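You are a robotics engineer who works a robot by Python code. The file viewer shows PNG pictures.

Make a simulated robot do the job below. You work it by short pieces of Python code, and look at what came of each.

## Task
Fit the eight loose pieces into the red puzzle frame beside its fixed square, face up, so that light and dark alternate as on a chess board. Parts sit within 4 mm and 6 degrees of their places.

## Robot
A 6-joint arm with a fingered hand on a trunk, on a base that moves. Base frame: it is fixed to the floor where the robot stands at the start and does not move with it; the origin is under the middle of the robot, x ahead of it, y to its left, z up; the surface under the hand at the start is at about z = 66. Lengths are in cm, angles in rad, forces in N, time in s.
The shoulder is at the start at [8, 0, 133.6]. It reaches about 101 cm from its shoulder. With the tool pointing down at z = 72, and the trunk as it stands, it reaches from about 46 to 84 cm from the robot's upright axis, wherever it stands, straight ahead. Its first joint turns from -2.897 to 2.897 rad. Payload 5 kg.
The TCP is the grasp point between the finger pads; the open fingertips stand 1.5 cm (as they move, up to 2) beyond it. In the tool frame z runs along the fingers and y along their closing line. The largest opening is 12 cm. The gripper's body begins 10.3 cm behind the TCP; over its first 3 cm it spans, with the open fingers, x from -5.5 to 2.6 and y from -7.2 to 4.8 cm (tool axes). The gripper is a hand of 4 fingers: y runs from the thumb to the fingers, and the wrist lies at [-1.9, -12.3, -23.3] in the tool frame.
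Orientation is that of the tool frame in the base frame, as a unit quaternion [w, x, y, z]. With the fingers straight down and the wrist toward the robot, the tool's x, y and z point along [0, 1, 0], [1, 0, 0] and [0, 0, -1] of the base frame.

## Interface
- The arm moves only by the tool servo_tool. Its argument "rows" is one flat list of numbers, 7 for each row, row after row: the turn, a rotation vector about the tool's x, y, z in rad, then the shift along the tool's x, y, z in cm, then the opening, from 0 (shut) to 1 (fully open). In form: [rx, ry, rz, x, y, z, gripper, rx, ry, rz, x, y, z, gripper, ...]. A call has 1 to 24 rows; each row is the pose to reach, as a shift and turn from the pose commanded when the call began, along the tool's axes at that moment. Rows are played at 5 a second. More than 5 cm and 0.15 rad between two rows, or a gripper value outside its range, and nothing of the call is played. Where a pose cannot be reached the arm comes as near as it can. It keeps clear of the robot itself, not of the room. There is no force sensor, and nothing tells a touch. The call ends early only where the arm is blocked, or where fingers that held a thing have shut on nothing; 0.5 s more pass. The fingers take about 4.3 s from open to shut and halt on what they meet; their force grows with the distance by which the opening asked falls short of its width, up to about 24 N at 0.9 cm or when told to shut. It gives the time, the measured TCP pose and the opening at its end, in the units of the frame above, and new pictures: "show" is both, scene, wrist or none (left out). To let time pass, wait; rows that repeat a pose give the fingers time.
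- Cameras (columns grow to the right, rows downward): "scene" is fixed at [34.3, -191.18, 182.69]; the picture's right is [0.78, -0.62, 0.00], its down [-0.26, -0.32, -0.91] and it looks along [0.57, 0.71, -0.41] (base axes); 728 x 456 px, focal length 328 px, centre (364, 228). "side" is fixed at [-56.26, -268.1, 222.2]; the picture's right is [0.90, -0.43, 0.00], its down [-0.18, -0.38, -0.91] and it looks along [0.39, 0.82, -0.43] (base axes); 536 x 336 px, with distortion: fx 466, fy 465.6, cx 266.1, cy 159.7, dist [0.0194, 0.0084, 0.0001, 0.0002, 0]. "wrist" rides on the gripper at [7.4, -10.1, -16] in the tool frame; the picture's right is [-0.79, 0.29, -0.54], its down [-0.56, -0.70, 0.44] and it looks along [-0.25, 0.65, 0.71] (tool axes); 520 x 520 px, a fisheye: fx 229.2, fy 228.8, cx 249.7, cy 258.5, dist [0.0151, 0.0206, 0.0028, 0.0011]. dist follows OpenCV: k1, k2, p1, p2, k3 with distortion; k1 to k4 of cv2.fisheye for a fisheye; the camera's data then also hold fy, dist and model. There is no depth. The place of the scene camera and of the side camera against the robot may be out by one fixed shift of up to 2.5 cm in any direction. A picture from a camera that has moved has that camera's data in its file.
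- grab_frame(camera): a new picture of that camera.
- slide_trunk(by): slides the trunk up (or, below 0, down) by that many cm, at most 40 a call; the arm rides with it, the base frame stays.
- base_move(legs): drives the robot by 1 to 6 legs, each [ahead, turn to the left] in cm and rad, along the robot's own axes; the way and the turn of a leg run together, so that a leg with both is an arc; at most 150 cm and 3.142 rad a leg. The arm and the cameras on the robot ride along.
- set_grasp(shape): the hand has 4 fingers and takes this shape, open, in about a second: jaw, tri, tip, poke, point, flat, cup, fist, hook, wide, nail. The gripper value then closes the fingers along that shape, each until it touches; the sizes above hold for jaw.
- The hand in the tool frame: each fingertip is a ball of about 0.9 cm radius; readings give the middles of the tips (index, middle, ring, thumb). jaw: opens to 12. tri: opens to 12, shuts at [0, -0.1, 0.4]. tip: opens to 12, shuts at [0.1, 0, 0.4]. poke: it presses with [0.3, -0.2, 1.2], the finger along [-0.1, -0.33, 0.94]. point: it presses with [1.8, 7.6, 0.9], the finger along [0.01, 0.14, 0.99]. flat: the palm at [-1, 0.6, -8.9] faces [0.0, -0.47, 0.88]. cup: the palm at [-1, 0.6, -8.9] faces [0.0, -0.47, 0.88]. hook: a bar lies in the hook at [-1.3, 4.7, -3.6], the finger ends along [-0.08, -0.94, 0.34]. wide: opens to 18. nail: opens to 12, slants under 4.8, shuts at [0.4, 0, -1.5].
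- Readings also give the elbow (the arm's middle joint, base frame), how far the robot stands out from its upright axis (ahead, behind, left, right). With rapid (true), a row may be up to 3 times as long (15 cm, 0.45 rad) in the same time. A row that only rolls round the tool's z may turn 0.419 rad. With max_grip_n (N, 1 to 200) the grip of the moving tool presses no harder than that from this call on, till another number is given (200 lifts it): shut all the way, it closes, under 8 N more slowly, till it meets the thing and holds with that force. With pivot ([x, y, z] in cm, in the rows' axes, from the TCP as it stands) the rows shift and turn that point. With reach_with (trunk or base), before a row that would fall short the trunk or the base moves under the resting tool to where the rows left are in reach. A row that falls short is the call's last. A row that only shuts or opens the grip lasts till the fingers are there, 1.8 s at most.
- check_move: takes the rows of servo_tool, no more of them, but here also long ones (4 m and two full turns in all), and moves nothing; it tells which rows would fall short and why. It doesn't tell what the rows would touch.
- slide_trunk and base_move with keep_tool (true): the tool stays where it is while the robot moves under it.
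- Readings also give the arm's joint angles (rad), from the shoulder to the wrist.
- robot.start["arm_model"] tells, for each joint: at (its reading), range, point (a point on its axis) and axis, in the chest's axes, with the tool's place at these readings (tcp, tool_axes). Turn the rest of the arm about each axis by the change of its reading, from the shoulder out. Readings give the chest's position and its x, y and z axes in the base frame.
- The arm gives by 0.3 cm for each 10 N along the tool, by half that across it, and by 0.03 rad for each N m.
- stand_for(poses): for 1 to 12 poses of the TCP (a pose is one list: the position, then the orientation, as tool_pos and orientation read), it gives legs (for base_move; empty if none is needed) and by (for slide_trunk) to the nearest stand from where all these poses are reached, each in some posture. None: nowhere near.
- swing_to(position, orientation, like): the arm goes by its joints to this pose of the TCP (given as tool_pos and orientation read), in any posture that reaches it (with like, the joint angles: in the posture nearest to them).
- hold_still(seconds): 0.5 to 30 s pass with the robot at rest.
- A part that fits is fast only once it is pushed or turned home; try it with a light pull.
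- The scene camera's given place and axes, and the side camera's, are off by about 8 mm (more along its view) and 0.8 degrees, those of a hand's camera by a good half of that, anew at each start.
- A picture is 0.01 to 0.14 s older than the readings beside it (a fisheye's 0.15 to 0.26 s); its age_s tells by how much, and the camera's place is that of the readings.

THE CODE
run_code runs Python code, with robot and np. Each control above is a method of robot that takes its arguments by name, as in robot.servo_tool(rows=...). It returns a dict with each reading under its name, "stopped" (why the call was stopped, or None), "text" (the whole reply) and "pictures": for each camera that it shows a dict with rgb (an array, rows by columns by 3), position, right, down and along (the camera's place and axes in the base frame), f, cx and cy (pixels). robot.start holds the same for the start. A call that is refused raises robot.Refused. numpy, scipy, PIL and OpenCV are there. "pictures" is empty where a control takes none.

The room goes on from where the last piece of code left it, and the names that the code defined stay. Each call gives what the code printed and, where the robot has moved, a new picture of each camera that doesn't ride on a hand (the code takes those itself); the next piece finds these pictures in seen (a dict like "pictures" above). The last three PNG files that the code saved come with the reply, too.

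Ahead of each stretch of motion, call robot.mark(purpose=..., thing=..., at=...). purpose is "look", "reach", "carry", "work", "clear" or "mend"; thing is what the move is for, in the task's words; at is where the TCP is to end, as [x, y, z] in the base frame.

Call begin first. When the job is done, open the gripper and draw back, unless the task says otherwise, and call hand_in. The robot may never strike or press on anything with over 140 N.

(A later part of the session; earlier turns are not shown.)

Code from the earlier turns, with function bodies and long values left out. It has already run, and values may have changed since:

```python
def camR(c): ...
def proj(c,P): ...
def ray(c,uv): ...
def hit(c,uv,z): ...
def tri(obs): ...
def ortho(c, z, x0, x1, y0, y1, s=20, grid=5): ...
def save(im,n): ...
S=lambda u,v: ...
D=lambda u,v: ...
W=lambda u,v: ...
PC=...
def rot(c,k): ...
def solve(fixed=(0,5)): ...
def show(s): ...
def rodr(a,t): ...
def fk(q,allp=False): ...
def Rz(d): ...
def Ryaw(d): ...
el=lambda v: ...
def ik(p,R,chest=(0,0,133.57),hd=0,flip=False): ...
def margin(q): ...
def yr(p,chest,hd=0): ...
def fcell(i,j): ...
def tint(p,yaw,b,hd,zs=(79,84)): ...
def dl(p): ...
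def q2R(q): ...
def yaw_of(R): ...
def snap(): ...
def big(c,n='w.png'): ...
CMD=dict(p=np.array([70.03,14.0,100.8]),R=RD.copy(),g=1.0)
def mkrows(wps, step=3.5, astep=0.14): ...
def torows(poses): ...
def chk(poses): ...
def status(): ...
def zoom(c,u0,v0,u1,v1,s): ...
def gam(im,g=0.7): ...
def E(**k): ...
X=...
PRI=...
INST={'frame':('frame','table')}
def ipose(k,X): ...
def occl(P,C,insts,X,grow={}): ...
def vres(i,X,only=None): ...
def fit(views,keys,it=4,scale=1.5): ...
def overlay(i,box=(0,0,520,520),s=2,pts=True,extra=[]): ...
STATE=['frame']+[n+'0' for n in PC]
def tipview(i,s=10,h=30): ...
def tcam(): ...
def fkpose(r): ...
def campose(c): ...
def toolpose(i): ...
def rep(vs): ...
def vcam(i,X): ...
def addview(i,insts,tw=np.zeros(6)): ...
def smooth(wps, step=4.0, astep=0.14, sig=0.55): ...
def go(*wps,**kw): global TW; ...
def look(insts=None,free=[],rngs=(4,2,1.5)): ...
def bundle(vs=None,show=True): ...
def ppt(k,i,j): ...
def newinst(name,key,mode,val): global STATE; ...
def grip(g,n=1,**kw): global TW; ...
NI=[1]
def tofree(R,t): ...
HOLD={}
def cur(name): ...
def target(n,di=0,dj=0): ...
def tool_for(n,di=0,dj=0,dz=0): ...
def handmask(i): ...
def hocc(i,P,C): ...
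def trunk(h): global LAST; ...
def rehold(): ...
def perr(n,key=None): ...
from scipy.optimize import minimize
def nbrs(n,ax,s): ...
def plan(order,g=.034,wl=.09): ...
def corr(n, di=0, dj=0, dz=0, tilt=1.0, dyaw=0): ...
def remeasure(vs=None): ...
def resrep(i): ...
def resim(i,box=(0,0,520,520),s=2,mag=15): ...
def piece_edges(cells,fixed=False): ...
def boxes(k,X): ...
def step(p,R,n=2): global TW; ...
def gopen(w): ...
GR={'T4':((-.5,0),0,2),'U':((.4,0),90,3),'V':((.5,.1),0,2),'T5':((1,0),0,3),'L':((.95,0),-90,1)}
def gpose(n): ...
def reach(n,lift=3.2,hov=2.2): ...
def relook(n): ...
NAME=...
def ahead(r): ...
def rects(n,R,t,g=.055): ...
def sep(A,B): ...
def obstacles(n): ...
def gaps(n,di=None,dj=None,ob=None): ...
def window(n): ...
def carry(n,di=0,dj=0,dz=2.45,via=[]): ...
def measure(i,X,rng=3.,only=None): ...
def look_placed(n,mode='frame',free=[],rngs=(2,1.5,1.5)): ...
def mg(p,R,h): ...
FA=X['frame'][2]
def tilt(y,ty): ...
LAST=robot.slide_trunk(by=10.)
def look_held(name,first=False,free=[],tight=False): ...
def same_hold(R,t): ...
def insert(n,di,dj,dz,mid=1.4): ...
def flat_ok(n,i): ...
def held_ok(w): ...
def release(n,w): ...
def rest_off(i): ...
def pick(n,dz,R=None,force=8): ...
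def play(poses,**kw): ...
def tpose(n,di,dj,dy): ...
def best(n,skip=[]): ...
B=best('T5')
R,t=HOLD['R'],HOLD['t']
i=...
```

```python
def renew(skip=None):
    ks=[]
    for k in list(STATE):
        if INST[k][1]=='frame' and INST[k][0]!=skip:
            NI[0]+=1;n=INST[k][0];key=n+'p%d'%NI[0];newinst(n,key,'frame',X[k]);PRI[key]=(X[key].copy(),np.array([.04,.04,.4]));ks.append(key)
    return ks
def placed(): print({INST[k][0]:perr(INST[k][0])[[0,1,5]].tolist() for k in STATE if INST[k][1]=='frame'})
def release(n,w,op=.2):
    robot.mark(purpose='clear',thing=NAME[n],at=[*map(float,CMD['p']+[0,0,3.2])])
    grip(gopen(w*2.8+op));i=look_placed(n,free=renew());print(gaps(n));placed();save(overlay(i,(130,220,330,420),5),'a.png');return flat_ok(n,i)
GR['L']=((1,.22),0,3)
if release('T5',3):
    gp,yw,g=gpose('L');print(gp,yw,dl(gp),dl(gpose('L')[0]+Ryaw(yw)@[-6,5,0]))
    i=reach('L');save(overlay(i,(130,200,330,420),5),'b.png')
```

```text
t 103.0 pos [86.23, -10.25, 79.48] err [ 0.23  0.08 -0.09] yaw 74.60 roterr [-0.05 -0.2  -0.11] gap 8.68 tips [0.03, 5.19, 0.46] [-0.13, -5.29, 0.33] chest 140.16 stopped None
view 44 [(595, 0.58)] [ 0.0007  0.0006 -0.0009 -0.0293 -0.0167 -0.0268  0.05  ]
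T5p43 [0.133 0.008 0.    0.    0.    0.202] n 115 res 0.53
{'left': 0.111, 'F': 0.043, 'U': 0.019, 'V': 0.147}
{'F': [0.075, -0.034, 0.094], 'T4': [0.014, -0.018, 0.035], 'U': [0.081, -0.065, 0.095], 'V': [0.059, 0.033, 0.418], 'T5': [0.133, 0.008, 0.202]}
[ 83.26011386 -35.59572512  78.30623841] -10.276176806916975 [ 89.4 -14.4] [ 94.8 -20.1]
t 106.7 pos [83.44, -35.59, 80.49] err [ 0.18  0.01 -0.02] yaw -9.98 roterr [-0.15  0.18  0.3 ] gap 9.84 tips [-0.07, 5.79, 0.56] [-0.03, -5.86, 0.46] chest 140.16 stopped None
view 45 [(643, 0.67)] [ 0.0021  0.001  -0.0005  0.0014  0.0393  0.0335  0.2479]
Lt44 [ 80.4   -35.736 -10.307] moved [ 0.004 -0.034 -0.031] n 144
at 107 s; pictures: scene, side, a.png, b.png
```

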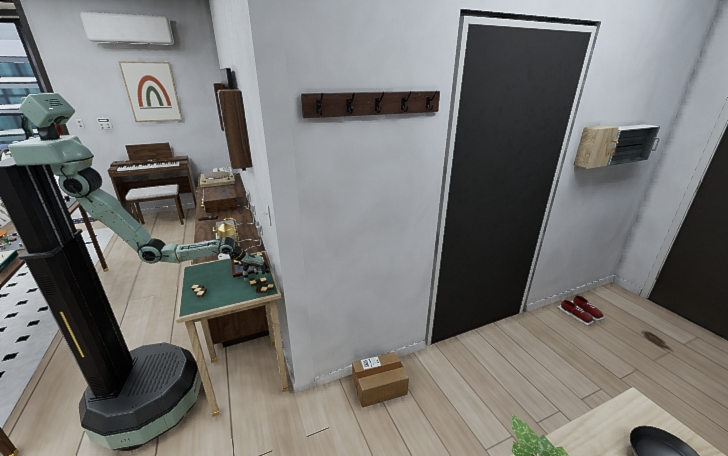

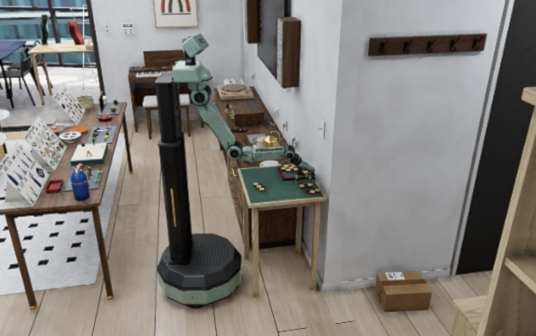

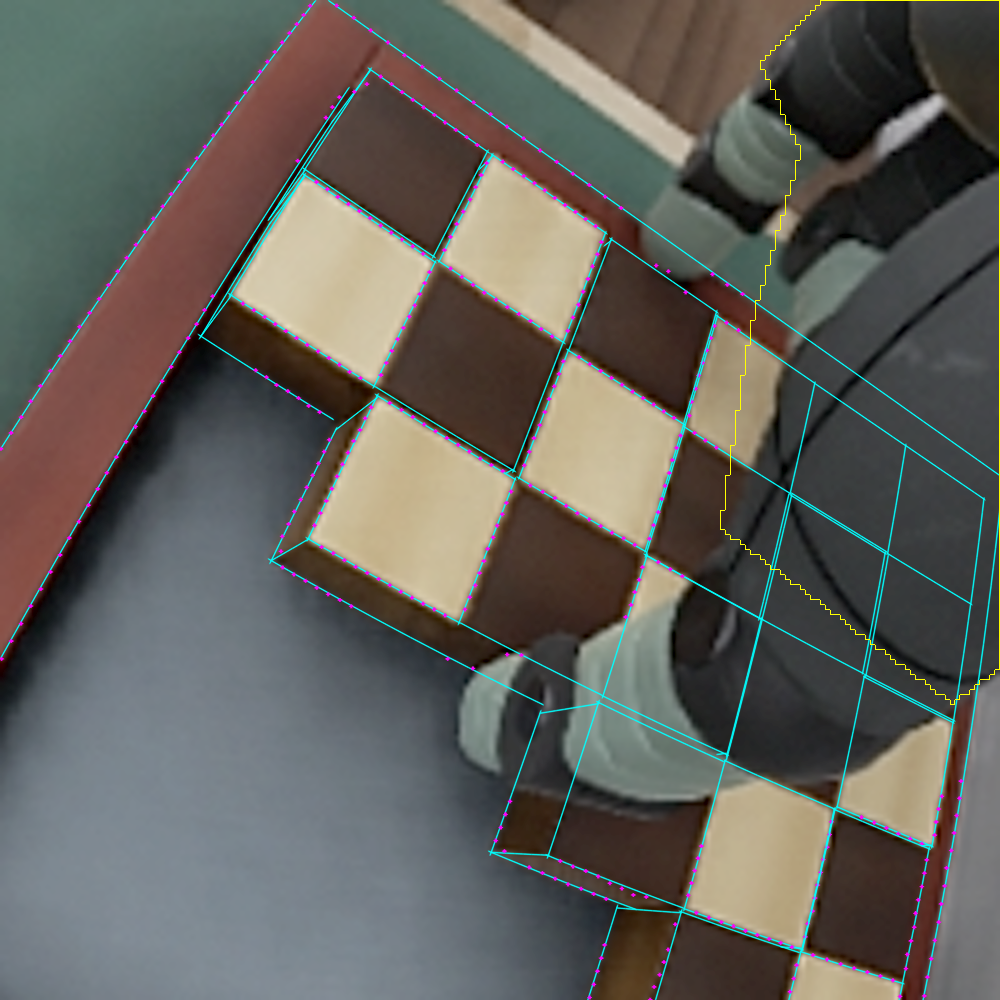

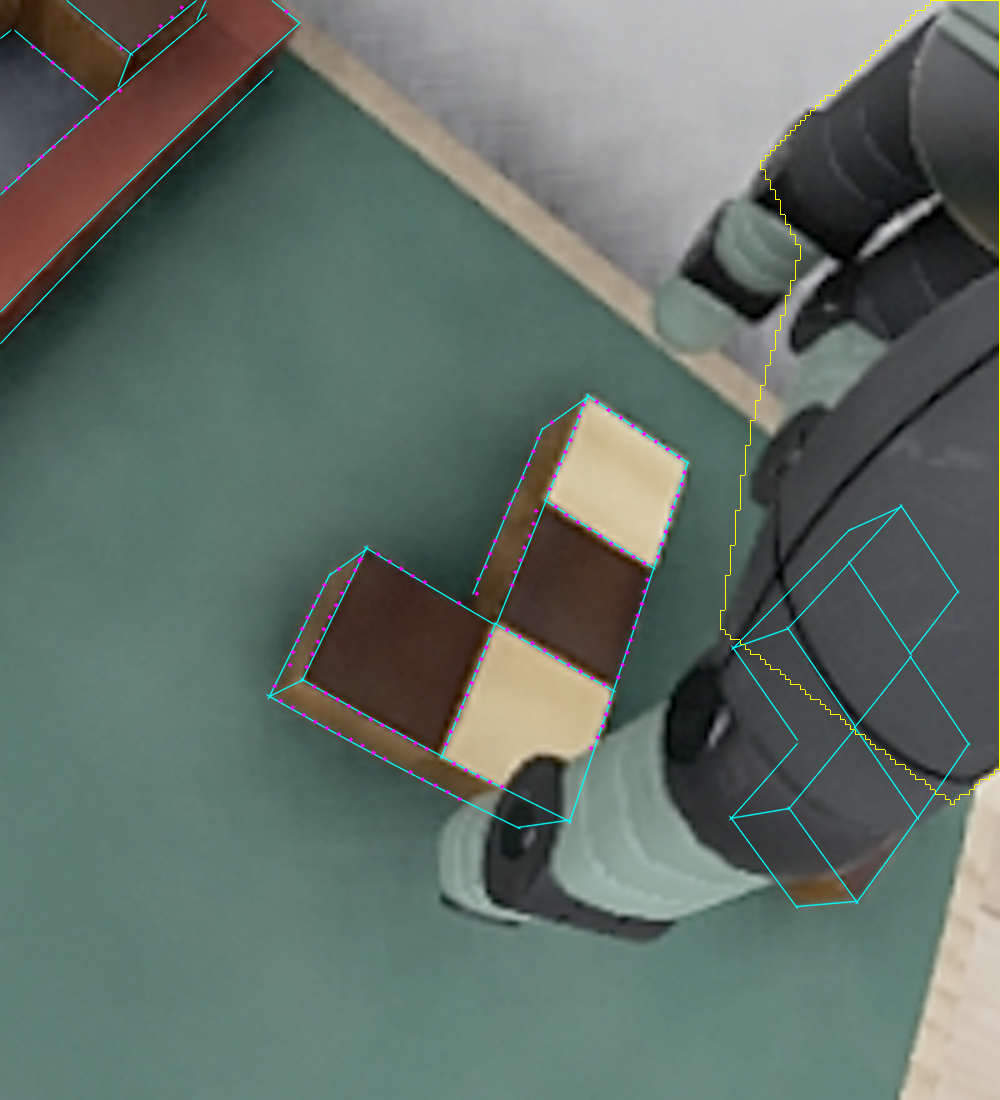

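```python
i=pick('L',-.1);save(overlay(i,(150,230,330,400),6),'a.png')
if held_ok(3):
    i=carry('L',.1,.1,dz=2.2);save(overlay(i,(60,140,360,480),3),'b.png')
    bundle(show=False);rehold();placed();print(perr('L'));window('L')
```

```text
t 108.1 pos [83.27, -35.66, 78.14] err [ 0.14 -0.01 -0.09] yaw -9.98 roterr [-0.15  0.18  0.33] gap 9.84 tips [-0.07, 5.79, 0.56] [-0.03, -5.86, 0.46] chest 140.16 stopped None
view 46 [(700, 0.61)] [ 0.0002  0.0004  0.001  -0.053   0.0502 -0.0309 -0.0724]
Lt45 [ 80.399 -35.734 -10.309] moved [-0.001  0.002 -0.002] n 142
height error -0.09
t 109.8 pos [83.25, -35.64, 78.12] err [ 0.12  0.01 -0.11] yaw -9.98 roterr [-0.15  0.18  0.33] gap 7.7 tips [0.07, 4.7, 0.56] [0.0, -4.99, 0.26] chest 140.16 stopped None
view 47 [(668, 0.59)] {'frame': 0.51, 'Fp39': 0.79, 'T4p40': 0.53, 'Up41': 0.44, 'T5p43': 0.68, 'Lh46': 0.53}
Lh46 [ 8.0223e+01 -3.5733e+01 -1.0085e+01  7.6402e+01 -7.7000e-02  2.2700e-01] n 127 in tool: top [-0.655 -2.931 -0.215] normal [-0.04  0.05] yaw -0.10 tcp-cmd [ 0.097  0.059 -0.124] [-0.12  0.18  0.33]
t 112.1 pos [80.88, -19.67, 81.02] err [ 0.13  0.   -0.03] yaw -15.37 roterr [ 0.19 -0.14 -0.04] gap 7.69 tips [0.07, 4.7, 0.56] [0.0, -4.99, 0.26] chest 140.16 stopped None
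view 48 [(682, 0.61)] {'frame': 0.58, 'S0': 0.98, 'Fp39': 0.5, 'T4p40': 0.82, 'Up41': 0.66, 'Vp42': 0.83, 'T5p43': 0.44, 'Lh47': 0.77}
Lh47 [ 7.7804e+01 -1.9503e+01 -1.5682e+01  7.9387e+01  1.0600e-01 -3.9000e-02] n 136 in tool: top [-0.682 -2.937 -0.213] normal [-0.03  0.11] yaw -0.25 tcp-cmd [0.063 0.043 0.063] [ 0.1  -0.09 -0.11]
err [ 0.146  0.131  2.258  0.112 -0.01  -0.252] {'near': 0.261, 'right': 0.234}
{'F': [0.087, -0.039, -0.064], 'T4': [0.013, -0.013, -0.07], 'U': [0.097, -0.061, 0.098], 'V': [0.066, 0.019, 0.325], 'T5': [0.138, 0.001, 0.244]}
[ 0.151  0.123  2.256  0.172 -0.023 -0.23 ]
L best 0.423 i [-0.12  0.3 ] j [-0.12  0.3 ]
at 112 s; pictures: scene, side, a.png, b.png
```

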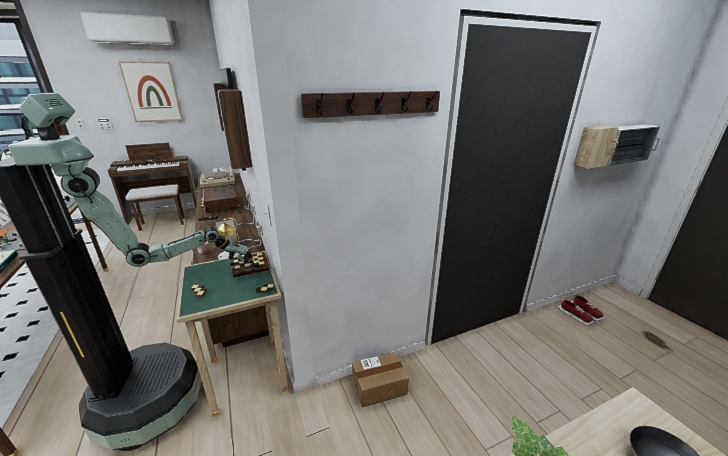

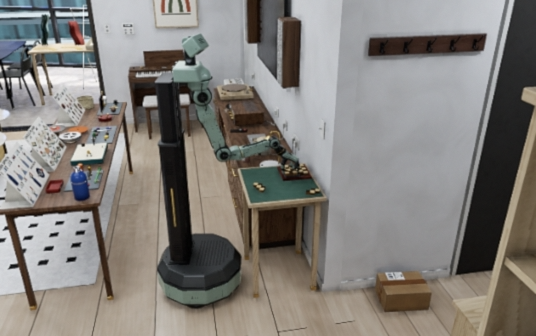

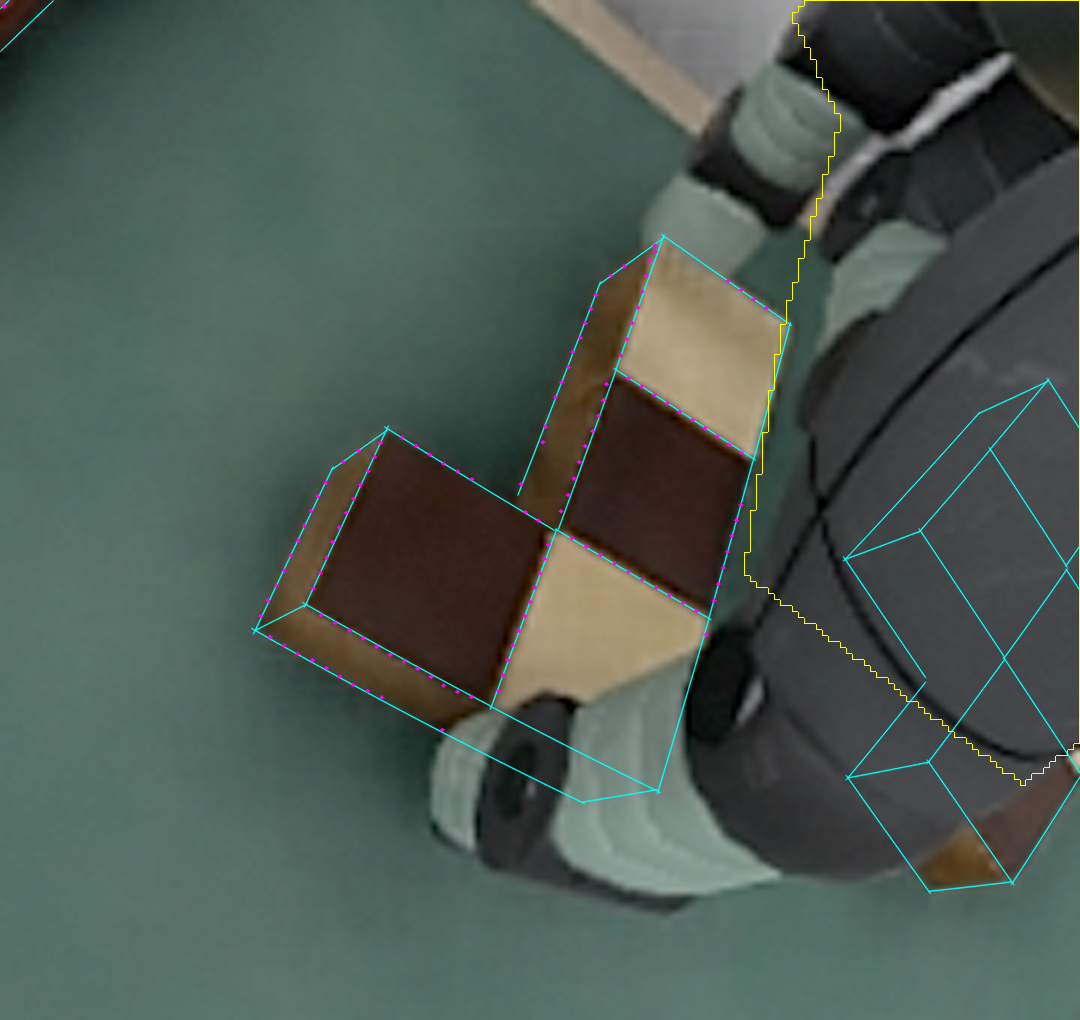

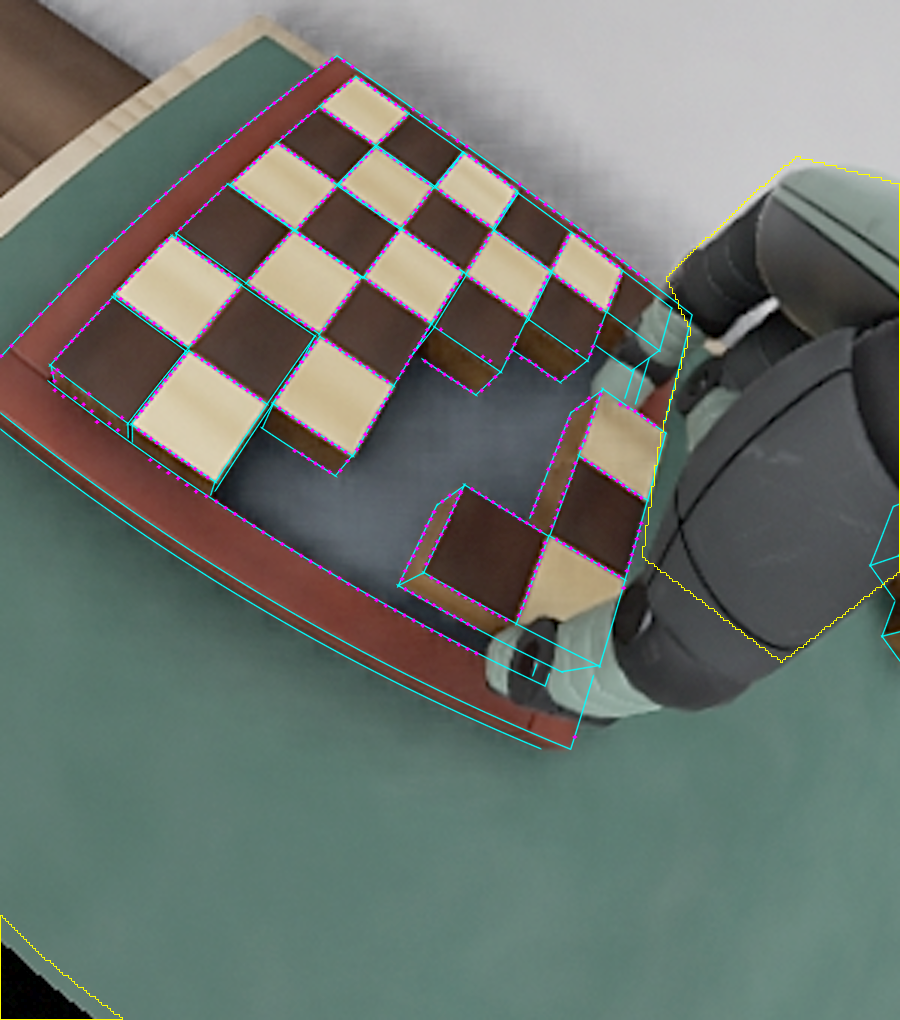

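```python
R,t=HOLD['R'],HOLD['t']
go((*corr('L',.03,.03,.85,tilt=.5),None,.6),(*corr('L',-.08,-.08,.56,tilt=.5),None,.4))
i=look_held('L');print('err',perr('L'),gaps('L'));same_hold(R,t);save(overlay(i,(130,220,330,420),5),'a.png')
```

```text
t 113.4 pos [80.56, -19.82, 79.3] err [ 0.08 -0.02 -0.05] yaw -15.27 roterr [ 0.27 -0.17 -0.18] gap 7.69 tips [0.07, 4.7, 0.56] [0.0, -5.05, 0.36] chest 140.16 stopped None
view 49 [(723, 0.49)] {'frame': 0.35, 'S0': 0.63, 'Fp39': 0.54, 'T4p40': 0.87, 'Up41': 0.55, 'Vp42': 0.61, 'T5p43': 0.45, 'Lh48': 0.55}
Lh48 [ 77.627 -19.558 -15.715  77.724   0.133  -0.14 ] n 115 in tool: top [-0.676 -2.961 -0.217] normal [0.05 0.05] yaw -0.35 tcp-cmd [0.18  0.108 0.097] [ 0.3  -0.19 -0.26]
err [-0.007  0.032  0.602  0.166 -0.099 -0.293] {'near': 0.106, 'right': 0.13}
hold change 0.016 cm 0.16 deg
at 113 s; pictures: scene, side, a.png
```

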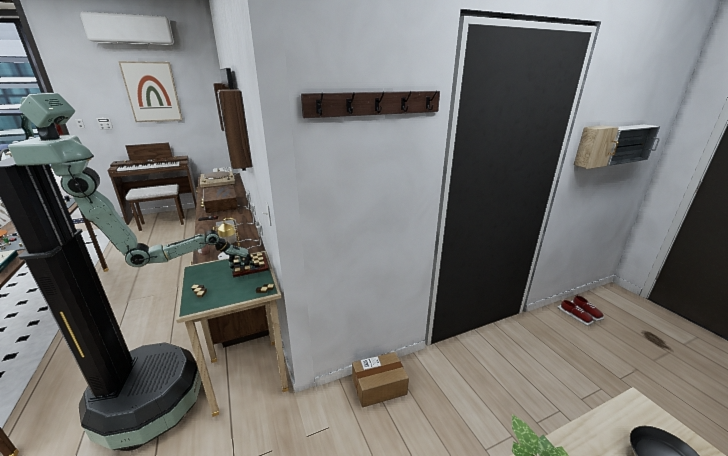

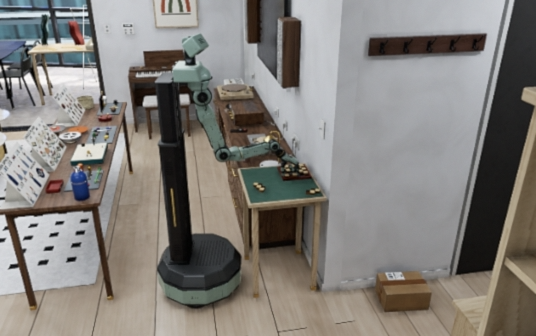

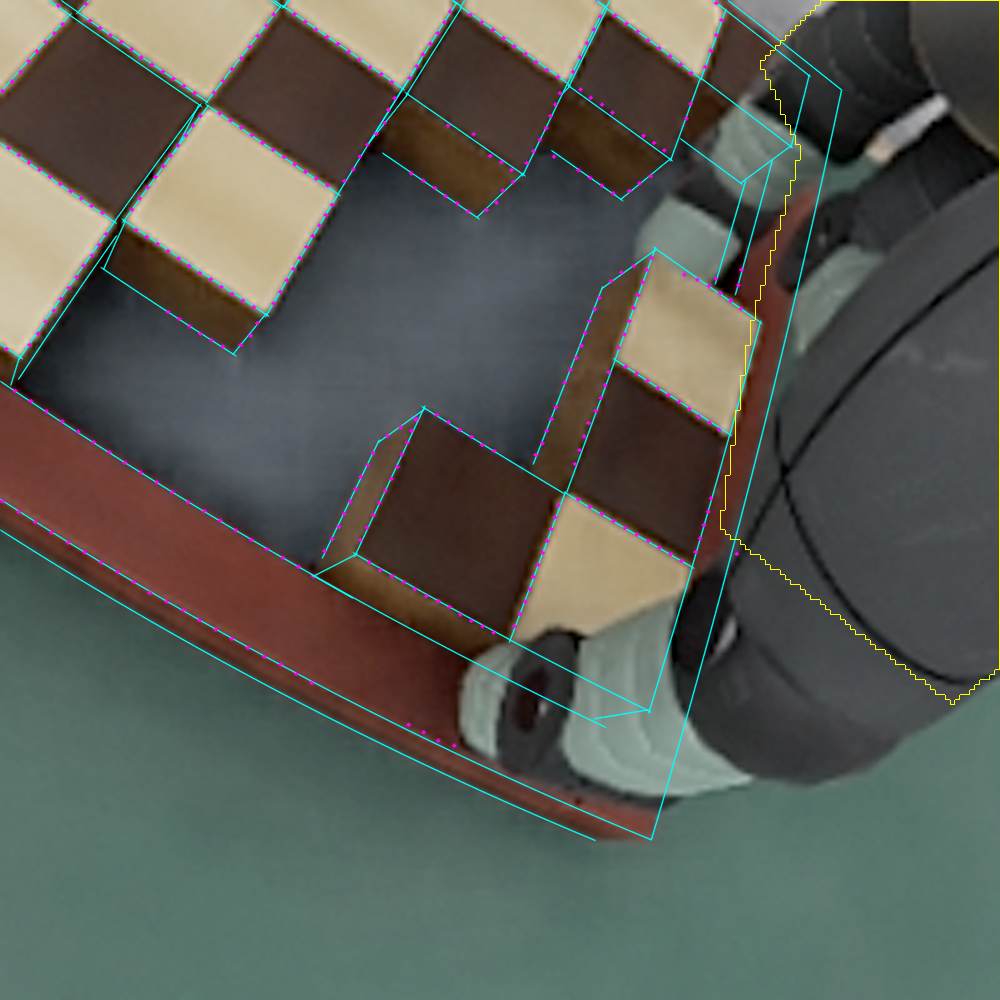

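```python
step(*corr('L',-.09,-.09,.52,tilt=0),n=2)
ok=release('L',3);print(ok)
GR['S']=((0,.5),90,2)
gp,yw,g=gpose('S');print(gp,yw,dl(gp))
for ty in(-18,-20,-22):
    R=tilt(yw,ty);print(ty,mg(gp+[0,0,-.15],R,140.16),[dl(gp+R@np.array(q))[0] for q in([-6,5,-7],[0,6.2,-3],[-6,2,-12],[-4,-1,-3])],mg([*fcell(.5,2),79.5],tilt(FA,ty),140.16),mg([*fcell(.5,2),83],tilt(FA,ty),140.16))
```

```text
t 114.2 pos [80.5, -19.8, 79.3] err [0.13 0.09 0.03] yaw -14.70 roterr [0.01 0.35 0.1 ] gap 7.68 tips [0.07, 4.7, 0.56] [0.1, -4.98, 0.38] chest 140.16 stopped None
t 115.7 pos [80.4, -19.91, 79.23] err [ 0.03 -0.02 -0.04] yaw -14.70 roterr [-0.08  0.28  0.1 ] gap 8.82 tips [0.1, 5.24, 0.5] [0.01, -5.66, 0.33] chest 140.15 stopped None
view 50 [(746, 0.47)] [ 0.     -0.0002 -0.0008  0.0158  0.0176 -0.0081  0.05  ]
Lp54 [-0.021 -0.034  0.     0.     0.    -0.076] n 126 res 0.66
{'near': 0.099, 'right': 0.083}
{'F': [0.091, -0.035, 0.025], 'T4': [0.019, 0.012, 0.132], 'U': [0.099, -0.062, 0.167], 'V': [0.074, 0.015, 0.301], 'T5': [0.142, 0.003, 0.252], 'L': [-0.021, -0.034, -0.076]}
True
[ 83.47322387 -44.45926171  78.29933935] 51.559114129278996 [ 91.7 -22.9]
-18 (0.53, 0.56) [np.float64(97.0), np.float64(93.5), np.float64(94.4), np.float64(94.0)] (0.81, 1.5) (0.72, 1.59)
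-20 (0.6, 0.64) [np.float64(96.8), np.float64(93.4), np.float64(94.0), np.float64(93.8)] (0.8, 1.49) (0.71, 1.58)
-22 (0.67, 0.7) [np.float64(96.5), np.float64(93.3), np.float64(93.5), np.float64(93.7)] (0.79, 1.47) (0.7, 1.56)
at 116 s; pictures: scene, side, a.png
```

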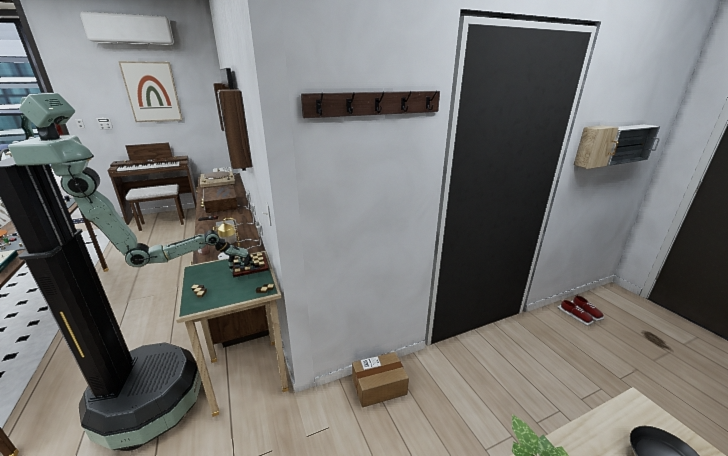

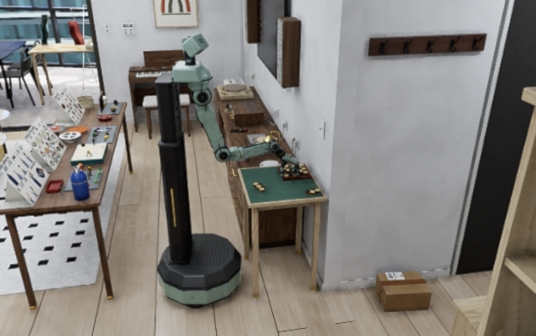

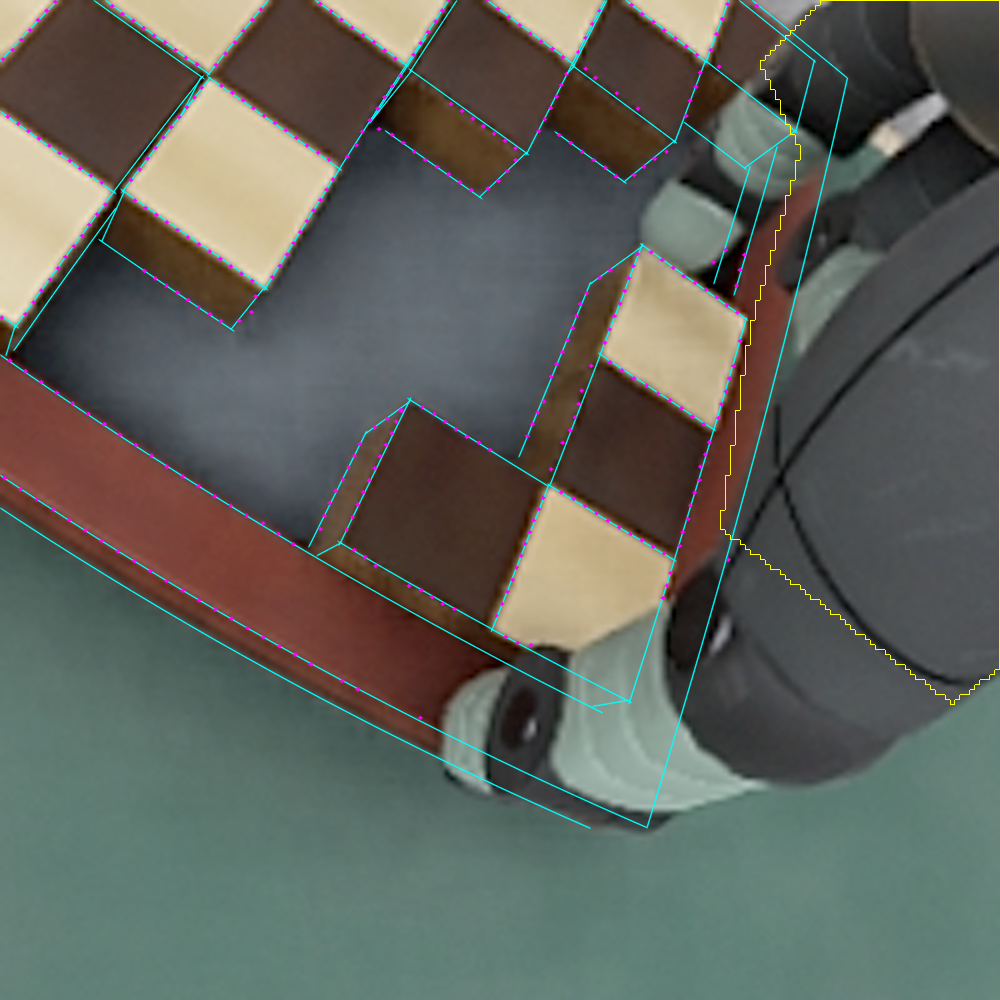

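```python
def reach(n,lift=3.2,hov=2.2,ty=0):
    gp,yw,g=gpose(n);robot.mark(purpose='reach',thing=NAME[n],at=[*map(float,gp)])
    go((CMD['p']+[0,0,lift],CMD['R'],None,1.6),(gp+[0,0,hov+2],(yw,0,ty),g),(gp+[0,0,hov],(yw,0,ty),g,1.5))
    return relook(n)
i=reach('S',ty=-18);rep([i]);save(overlay(i,(130,200,330,420),5),'b.png')
```

```text
t 119.2 pos [83.65, -44.5, 80.42] err [ 0.18 -0.04 -0.08] yaw 51.44 roterr [ 0.23 -0.25 -0.06] gap 6.94 tips [-0.02, 4.44, 0.53] [0.0, -4.67, 0.31] chest 140.16 stopped None
view 51 [(549, 0.53)] [-0.0022 -0.001  -0.0003  0.0377 -0.0204  0.007   0.0647]
St55 [ 82.544 -45.645 -38.954] moved [-0.059 -0.089 -0.513] n 151
51 tcp [ 83.67 -44.49  80.48] yaw 51.33 vs reading [ 0.09 -0.1  -0.04] [-0.08 -0.09 -0.03] tool axes [ 0.02 -0.12  0.02]
at 119 s; pictures: scene, side, b.png
```

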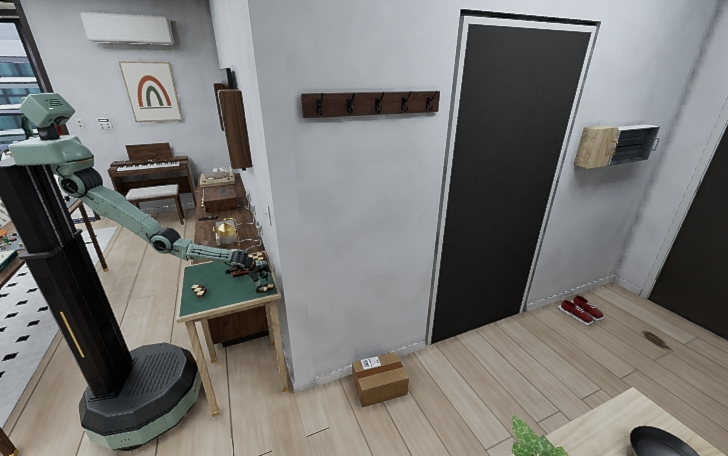

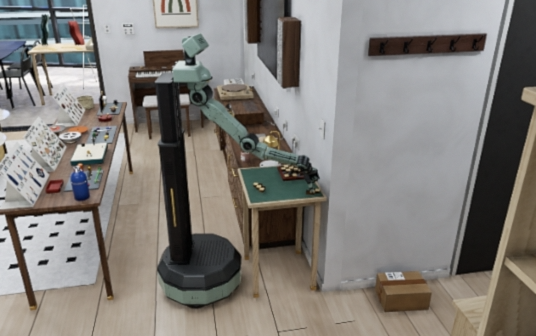

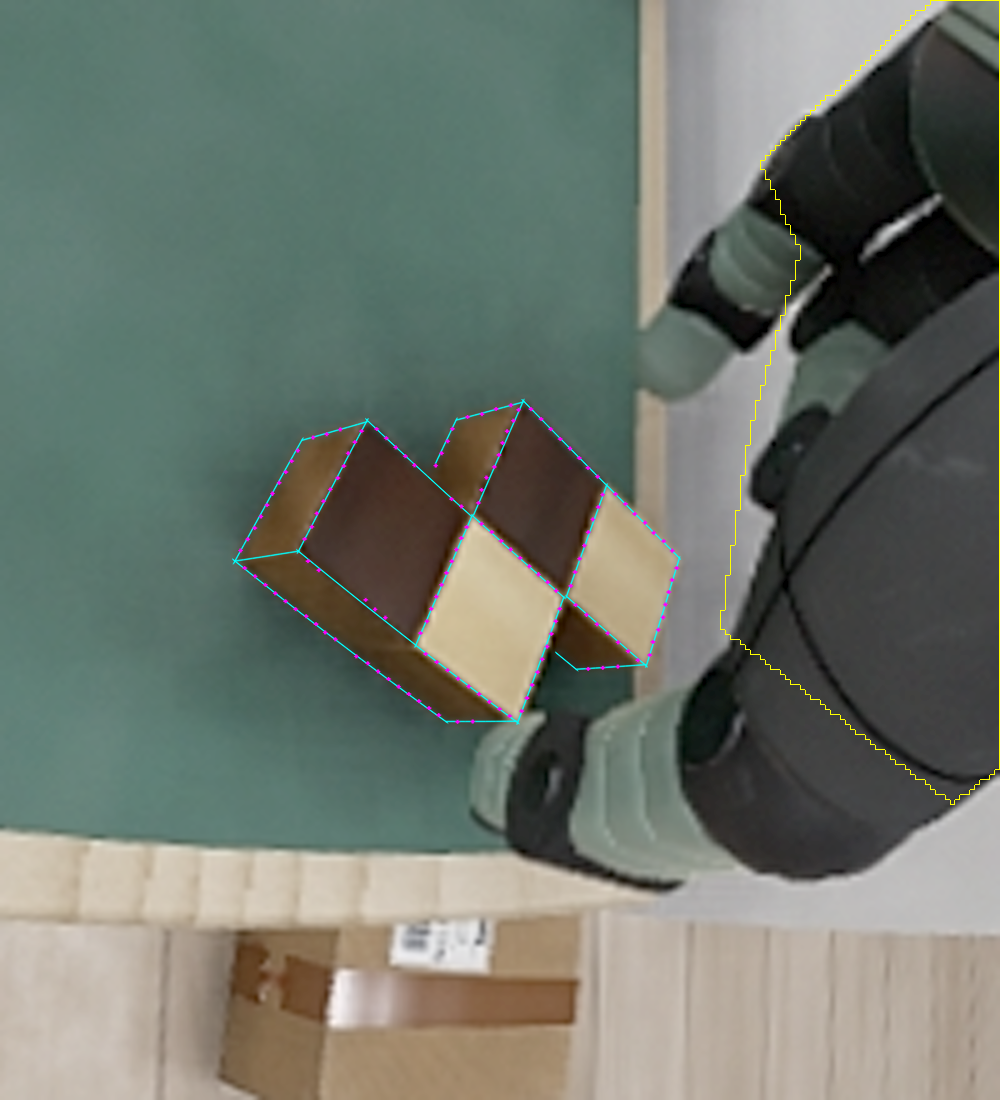

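```python
i=pick('S',-.1,R=tilt(gpose('S')[1],-18));save(overlay(i,(150,230,330,400),6),'a.png')
def depth(): 
    return [round(float(X['dims'][2]-(HOLD['R'].T@(np.array(LAST['fingertips'][f])-HOLD['t']))[2]),2) for f in(0,3)]
if held_ok(2):
    print('depth',depth());B=best('S');window('S')
    if min(depth())>.3:
        i=carry('S',B[0]-.06,B[1]-.05,dz=2.55);save(overlay(i,(60,140,360,480),3),'b.png')
        bundle();rehold();placed();print(perr('S'),depth());B=best('S')
```

```text
t 120.5 pos [83.42, -44.51, 78.22] err [ 0.25 -0.04 -0.06] yaw 51.44 roterr [ 0.23 -0.25  0.45] gap 6.94 tips [-0.02, 4.44, 0.53] [0.0, -4.67, 0.31] chest 140.16 stopped None
view 52 [(496, 0.58)] [-0.0014  0.0008  0.0001 -0.0341  0.0015 -0.0217 -0.036 ]
St56 [ 82.591 -45.636 -38.973] moved [ 0.047  0.009 -0.019] n 126
height error -0.04
t 122.2 pos [83.41, -44.49, 78.22] err [ 0.24 -0.02 -0.06] yaw 51.44 roterr [ 0.23 -0.25  0.45] gap 4.97 tips [0.05, 3.43, 0.51] [-0.01, -3.74, 0.38] chest 140.16 stopped None
view 53 [(485, 0.6)] {'frame': 0.26, 'Fp49': 0.71, 'T4p50': 0.76, 'Up51': 0.86, 'Vp52': 0.55, 'T5p53': 0.54, 'Lp54': 0.86, 'Sh57': 0.72}
Sh57 [ 82.491 -45.739 -39.164  76.322  -0.638   0.083] n 115 in tool: top [-0.112 -1.529 -0.058] normal [-17.49   0.74] yaw -90.51 tcp-cmd [ 0.207  0.007 -0.11 ] [ 0.08 -0.2   0.33]
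depth [0.53, 0.48]
S best [ 0.031 -0.021 -0.076] gap 0.117
S best 0.115 i [-0.12  0.24] j [-0.12  0.08]
t 125.6 pos [80.6, -14.55, 81.45] err [ 0.03  0.02 -0.09] yaw -14.96 roterr [0.09 0.13 0.01] gap 4.88 tips [0.05, 3.43, 0.51] [-0.11, -3.54, 0.44] chest 140.16 stopped None
view 54 [(615, 0.74)] {'frame': 0.67, 'W0': 0.71, 'Fp49': 0.57, 'T4p50': 3.99, 'Up51': 0.72, 'Vp52': 0.77, 'T5p53': 0.64, 'Sh58': 0.98}
Sh58 [ 7.9169e+01 -1.4334e+01 -1.0518e+02  7.9664e+01 -6.6000e-02 -1.9400e-01] n 129 in tool: top [-0.137 -1.528 -0.027] normal [-17.47   0.46] yaw -90.13 tcp-cmd [ 0.101 -0.035  0.007] [ 0.02  0.07 -0.07]
err [ 0.087 -0.105  2.542 -0.013 -0.204  0.242] {'near': 0.192, 'V': 0.224, 'T5': 0.184, 'L': 0.023}
dims [2.79900e+00 3.89000e-02 1.92990e+00 8.46560e+00 1.00094e+01 1.80000e+00
 7.60000e-01 5.87000e-02 1.85000e-02 3.60000e-03 2.59000e-02 4.17000e-02] [0.0011 0.0009 0.0037 0.0034 0.0039 0.005  0.0046 0.0016 0.0008 0.0041
 0.0085 0.0011]
z0 [76.3711] [0.0172]
he [-0.0032  0.0035 -0.0047 -0.2005 -0.0979  0.124 ] [0.0005 0.0005 0.0003 0.0132 0.0118 0.0166]
frame [ 86.2324 -14.7184 -15.4189] [0.0078 0.0078 0.0218]
{'F': [0.078, -0.021, 0.01], 'T4': [0.019, 0.025, 0.053], 'U': [0.09, -0.052, 0.223], 'V': [0.067, 0.02, 0.347], 'T5': [0.134, 0.01, 0.274], 'L': [-0.023, -0.023, -0.092]}
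[ 0.083 -0.1    2.54  -0.011 -0.191  0.256] [0.53, 0.47]
S best [ 0.029 -0.014 -0.092] gap 0.114
at 126 s; pictures: scene, side, a.png, b.png
```

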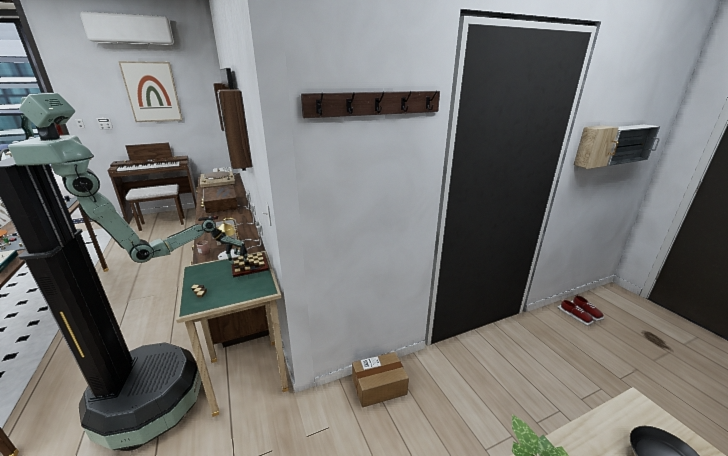

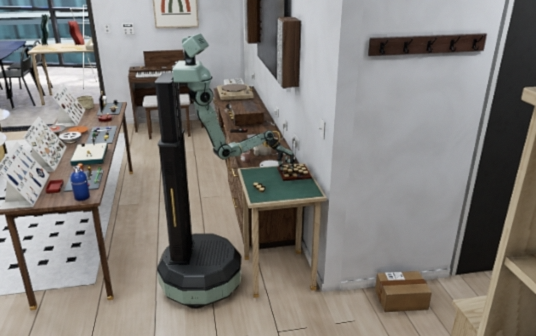

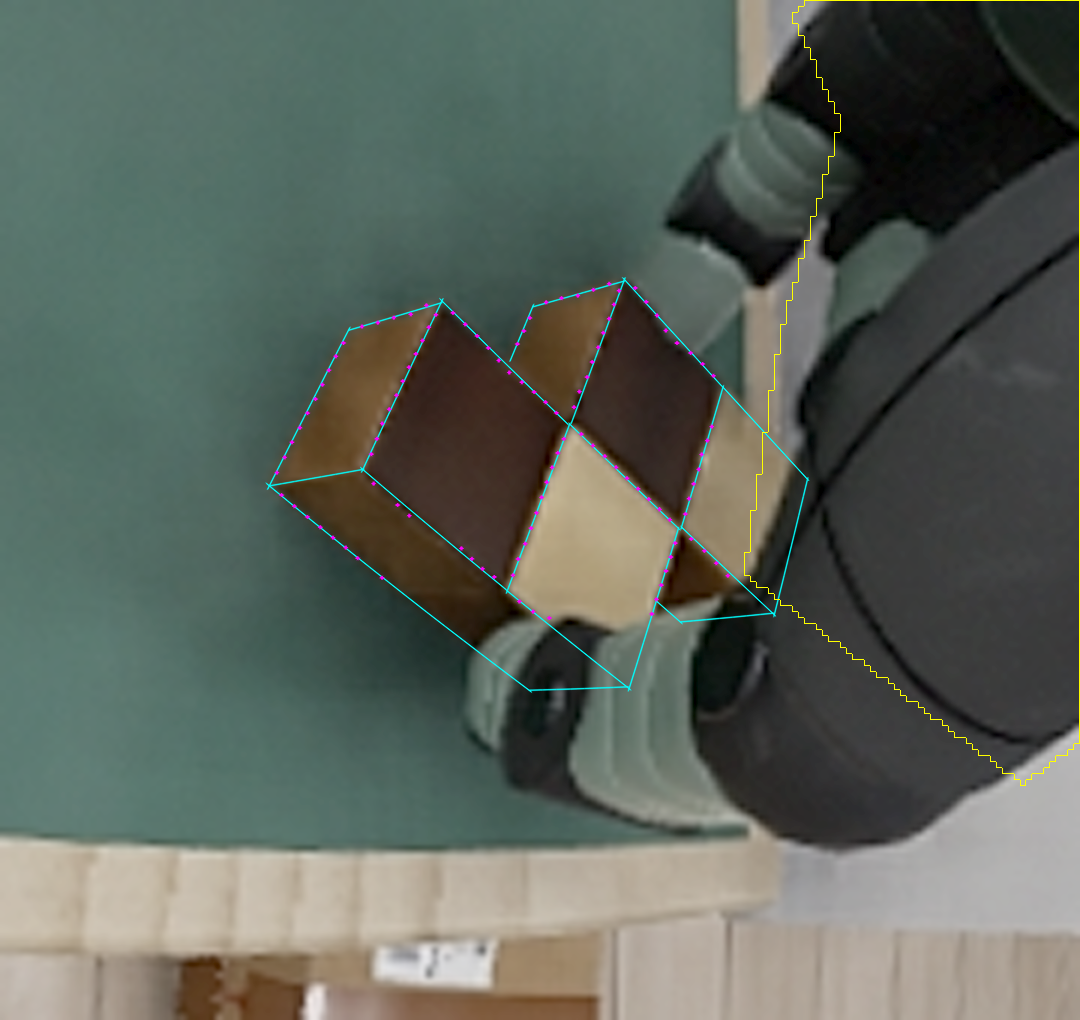

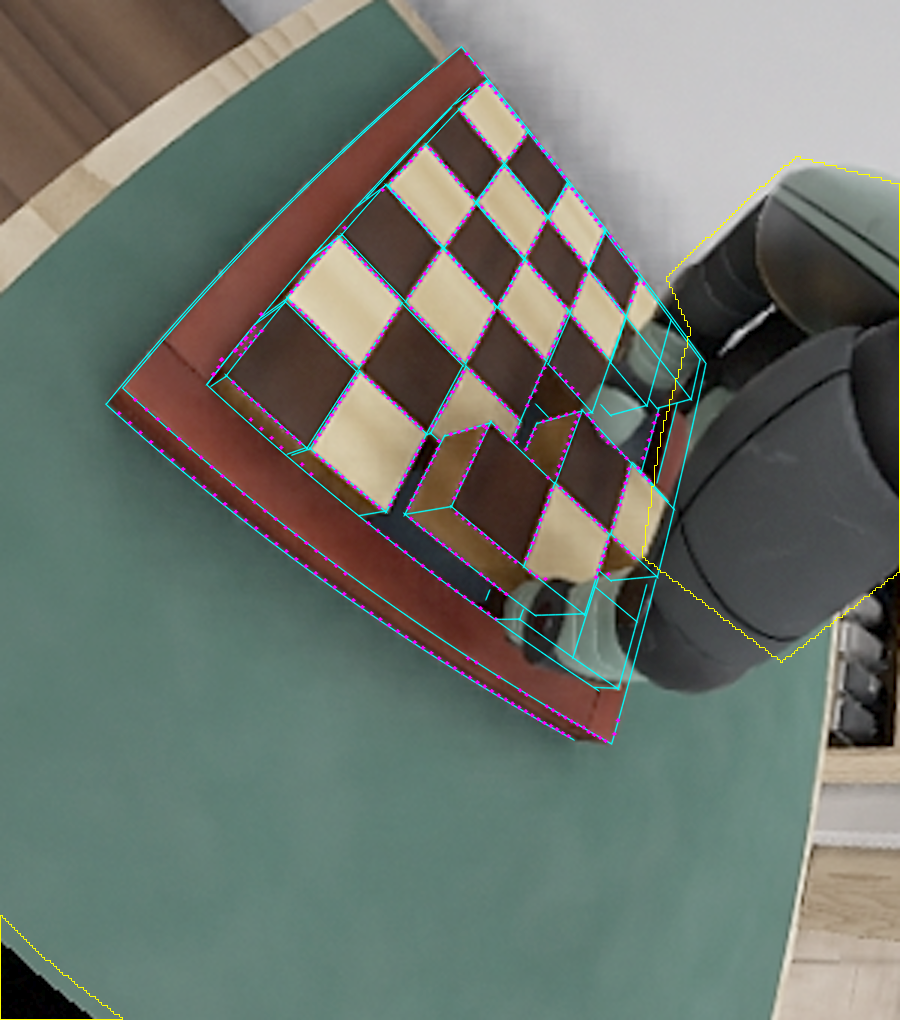

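```python
R,t=HOLD['R'],HOLD['t']
step(*corr('S',.05,B[1],2.15,tilt=0,dyaw=0),n=3)
i=look_held('S');gp=gaps('S');print('err',perr('S'),gp)
if min(gp.values())>.055:
    step(*corr('S',.03,B[1],1.35,tilt=0,dyaw=0),n=3)
    i=look_held('S');gp=gaps('S');print('err',perr('S'),gp)
    if same_hold(R,t) and perr('S')[2]<1.6:
        step(*corr('S',-.02,B[1]-.01,.5,tilt=0,dyaw=0),n=4)
        i=look_held('S');print('err',perr('S'),gaps('S'));same_hold(R,t)
save(overlay(i,(130,220,330,420),5),'a.png')
```

```text
t 126.4 pos [80.71, -14.52, 81.06] err [ 0.15 -0.04 -0.09] yaw -14.96 roterr [0.09 0.13 0.27] gap 4.88 tips [0.05, 3.43, 0.51] [-0.11, -3.54, 0.44] chest 140.16 stopped None
view 55 [(589, 0.75)] {'frame': 0.73, 'W0': 0.88, 'Fp49': 0.51, 'T4p50': 3.03, 'Up51': 0.74, 'Vp52': 0.77, 'T5p53': 0.69, 'Sh59': 1.0}
Sh59 [ 7.91990e+01 -1.42960e+01 -1.05212e+02  7.91980e+01  6.00000e-02
 -6.70000e-02] n 112 in tool: top [-0.132 -1.536 -0.038] normal [-17.51   0.5 ] yaw -90.24 tcp-cmd [ 0.15  -0.101 -0.082] [0.1  0.17 0.25]
err [ 0.105 -0.058  2.068  0.076 -0.049  0.207] {'near': 0.214, 'V': 0.178, 'T5': 0.156, 'L': 0.06}
t 127.1 pos [80.62, -14.49, 80.28] err [ 0.12 -0.07 -0.15] yaw -15.54 roterr [ 0.16  0.11 -0.1 ] gap 4.88 tips [0.05, 3.43, 0.51] [-0.11, -3.54, 0.44] chest 140.16 stopped None
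view 56 [(567, 0.79)] {'frame': 0.82, 'W0': 1.06, 'Fp49': 0.59, 'T4p50': 1.89, 'Up51': 0.54, 'Vp52': 0.73, 'T5p53': 0.65, 'Lp54': 1.67, 'Sh60': 1.04}
Sh60 [ 7.91720e+01 -1.42250e+01 -1.05752e+02  7.87340e+01 -1.90000e-02
 -7.60000e-02] n 110 in tool: top [-0.133 -1.536 -0.04 ] normal [-17.47   0.51] yaw -90.25 tcp-cmd [ 0.18  -0.105  0.171] [ 0.06  0.14 -0.07]
err [ 0.061 -0.01   1.605  0.002 -0.078 -0.333] {'near': 0.176, 'V': 0.105, 'T5': 0.111, 'L': 0.11}
hold change 0.012 cm 0.12 deg
at 127 s; pictures: scene, side, a.png
```

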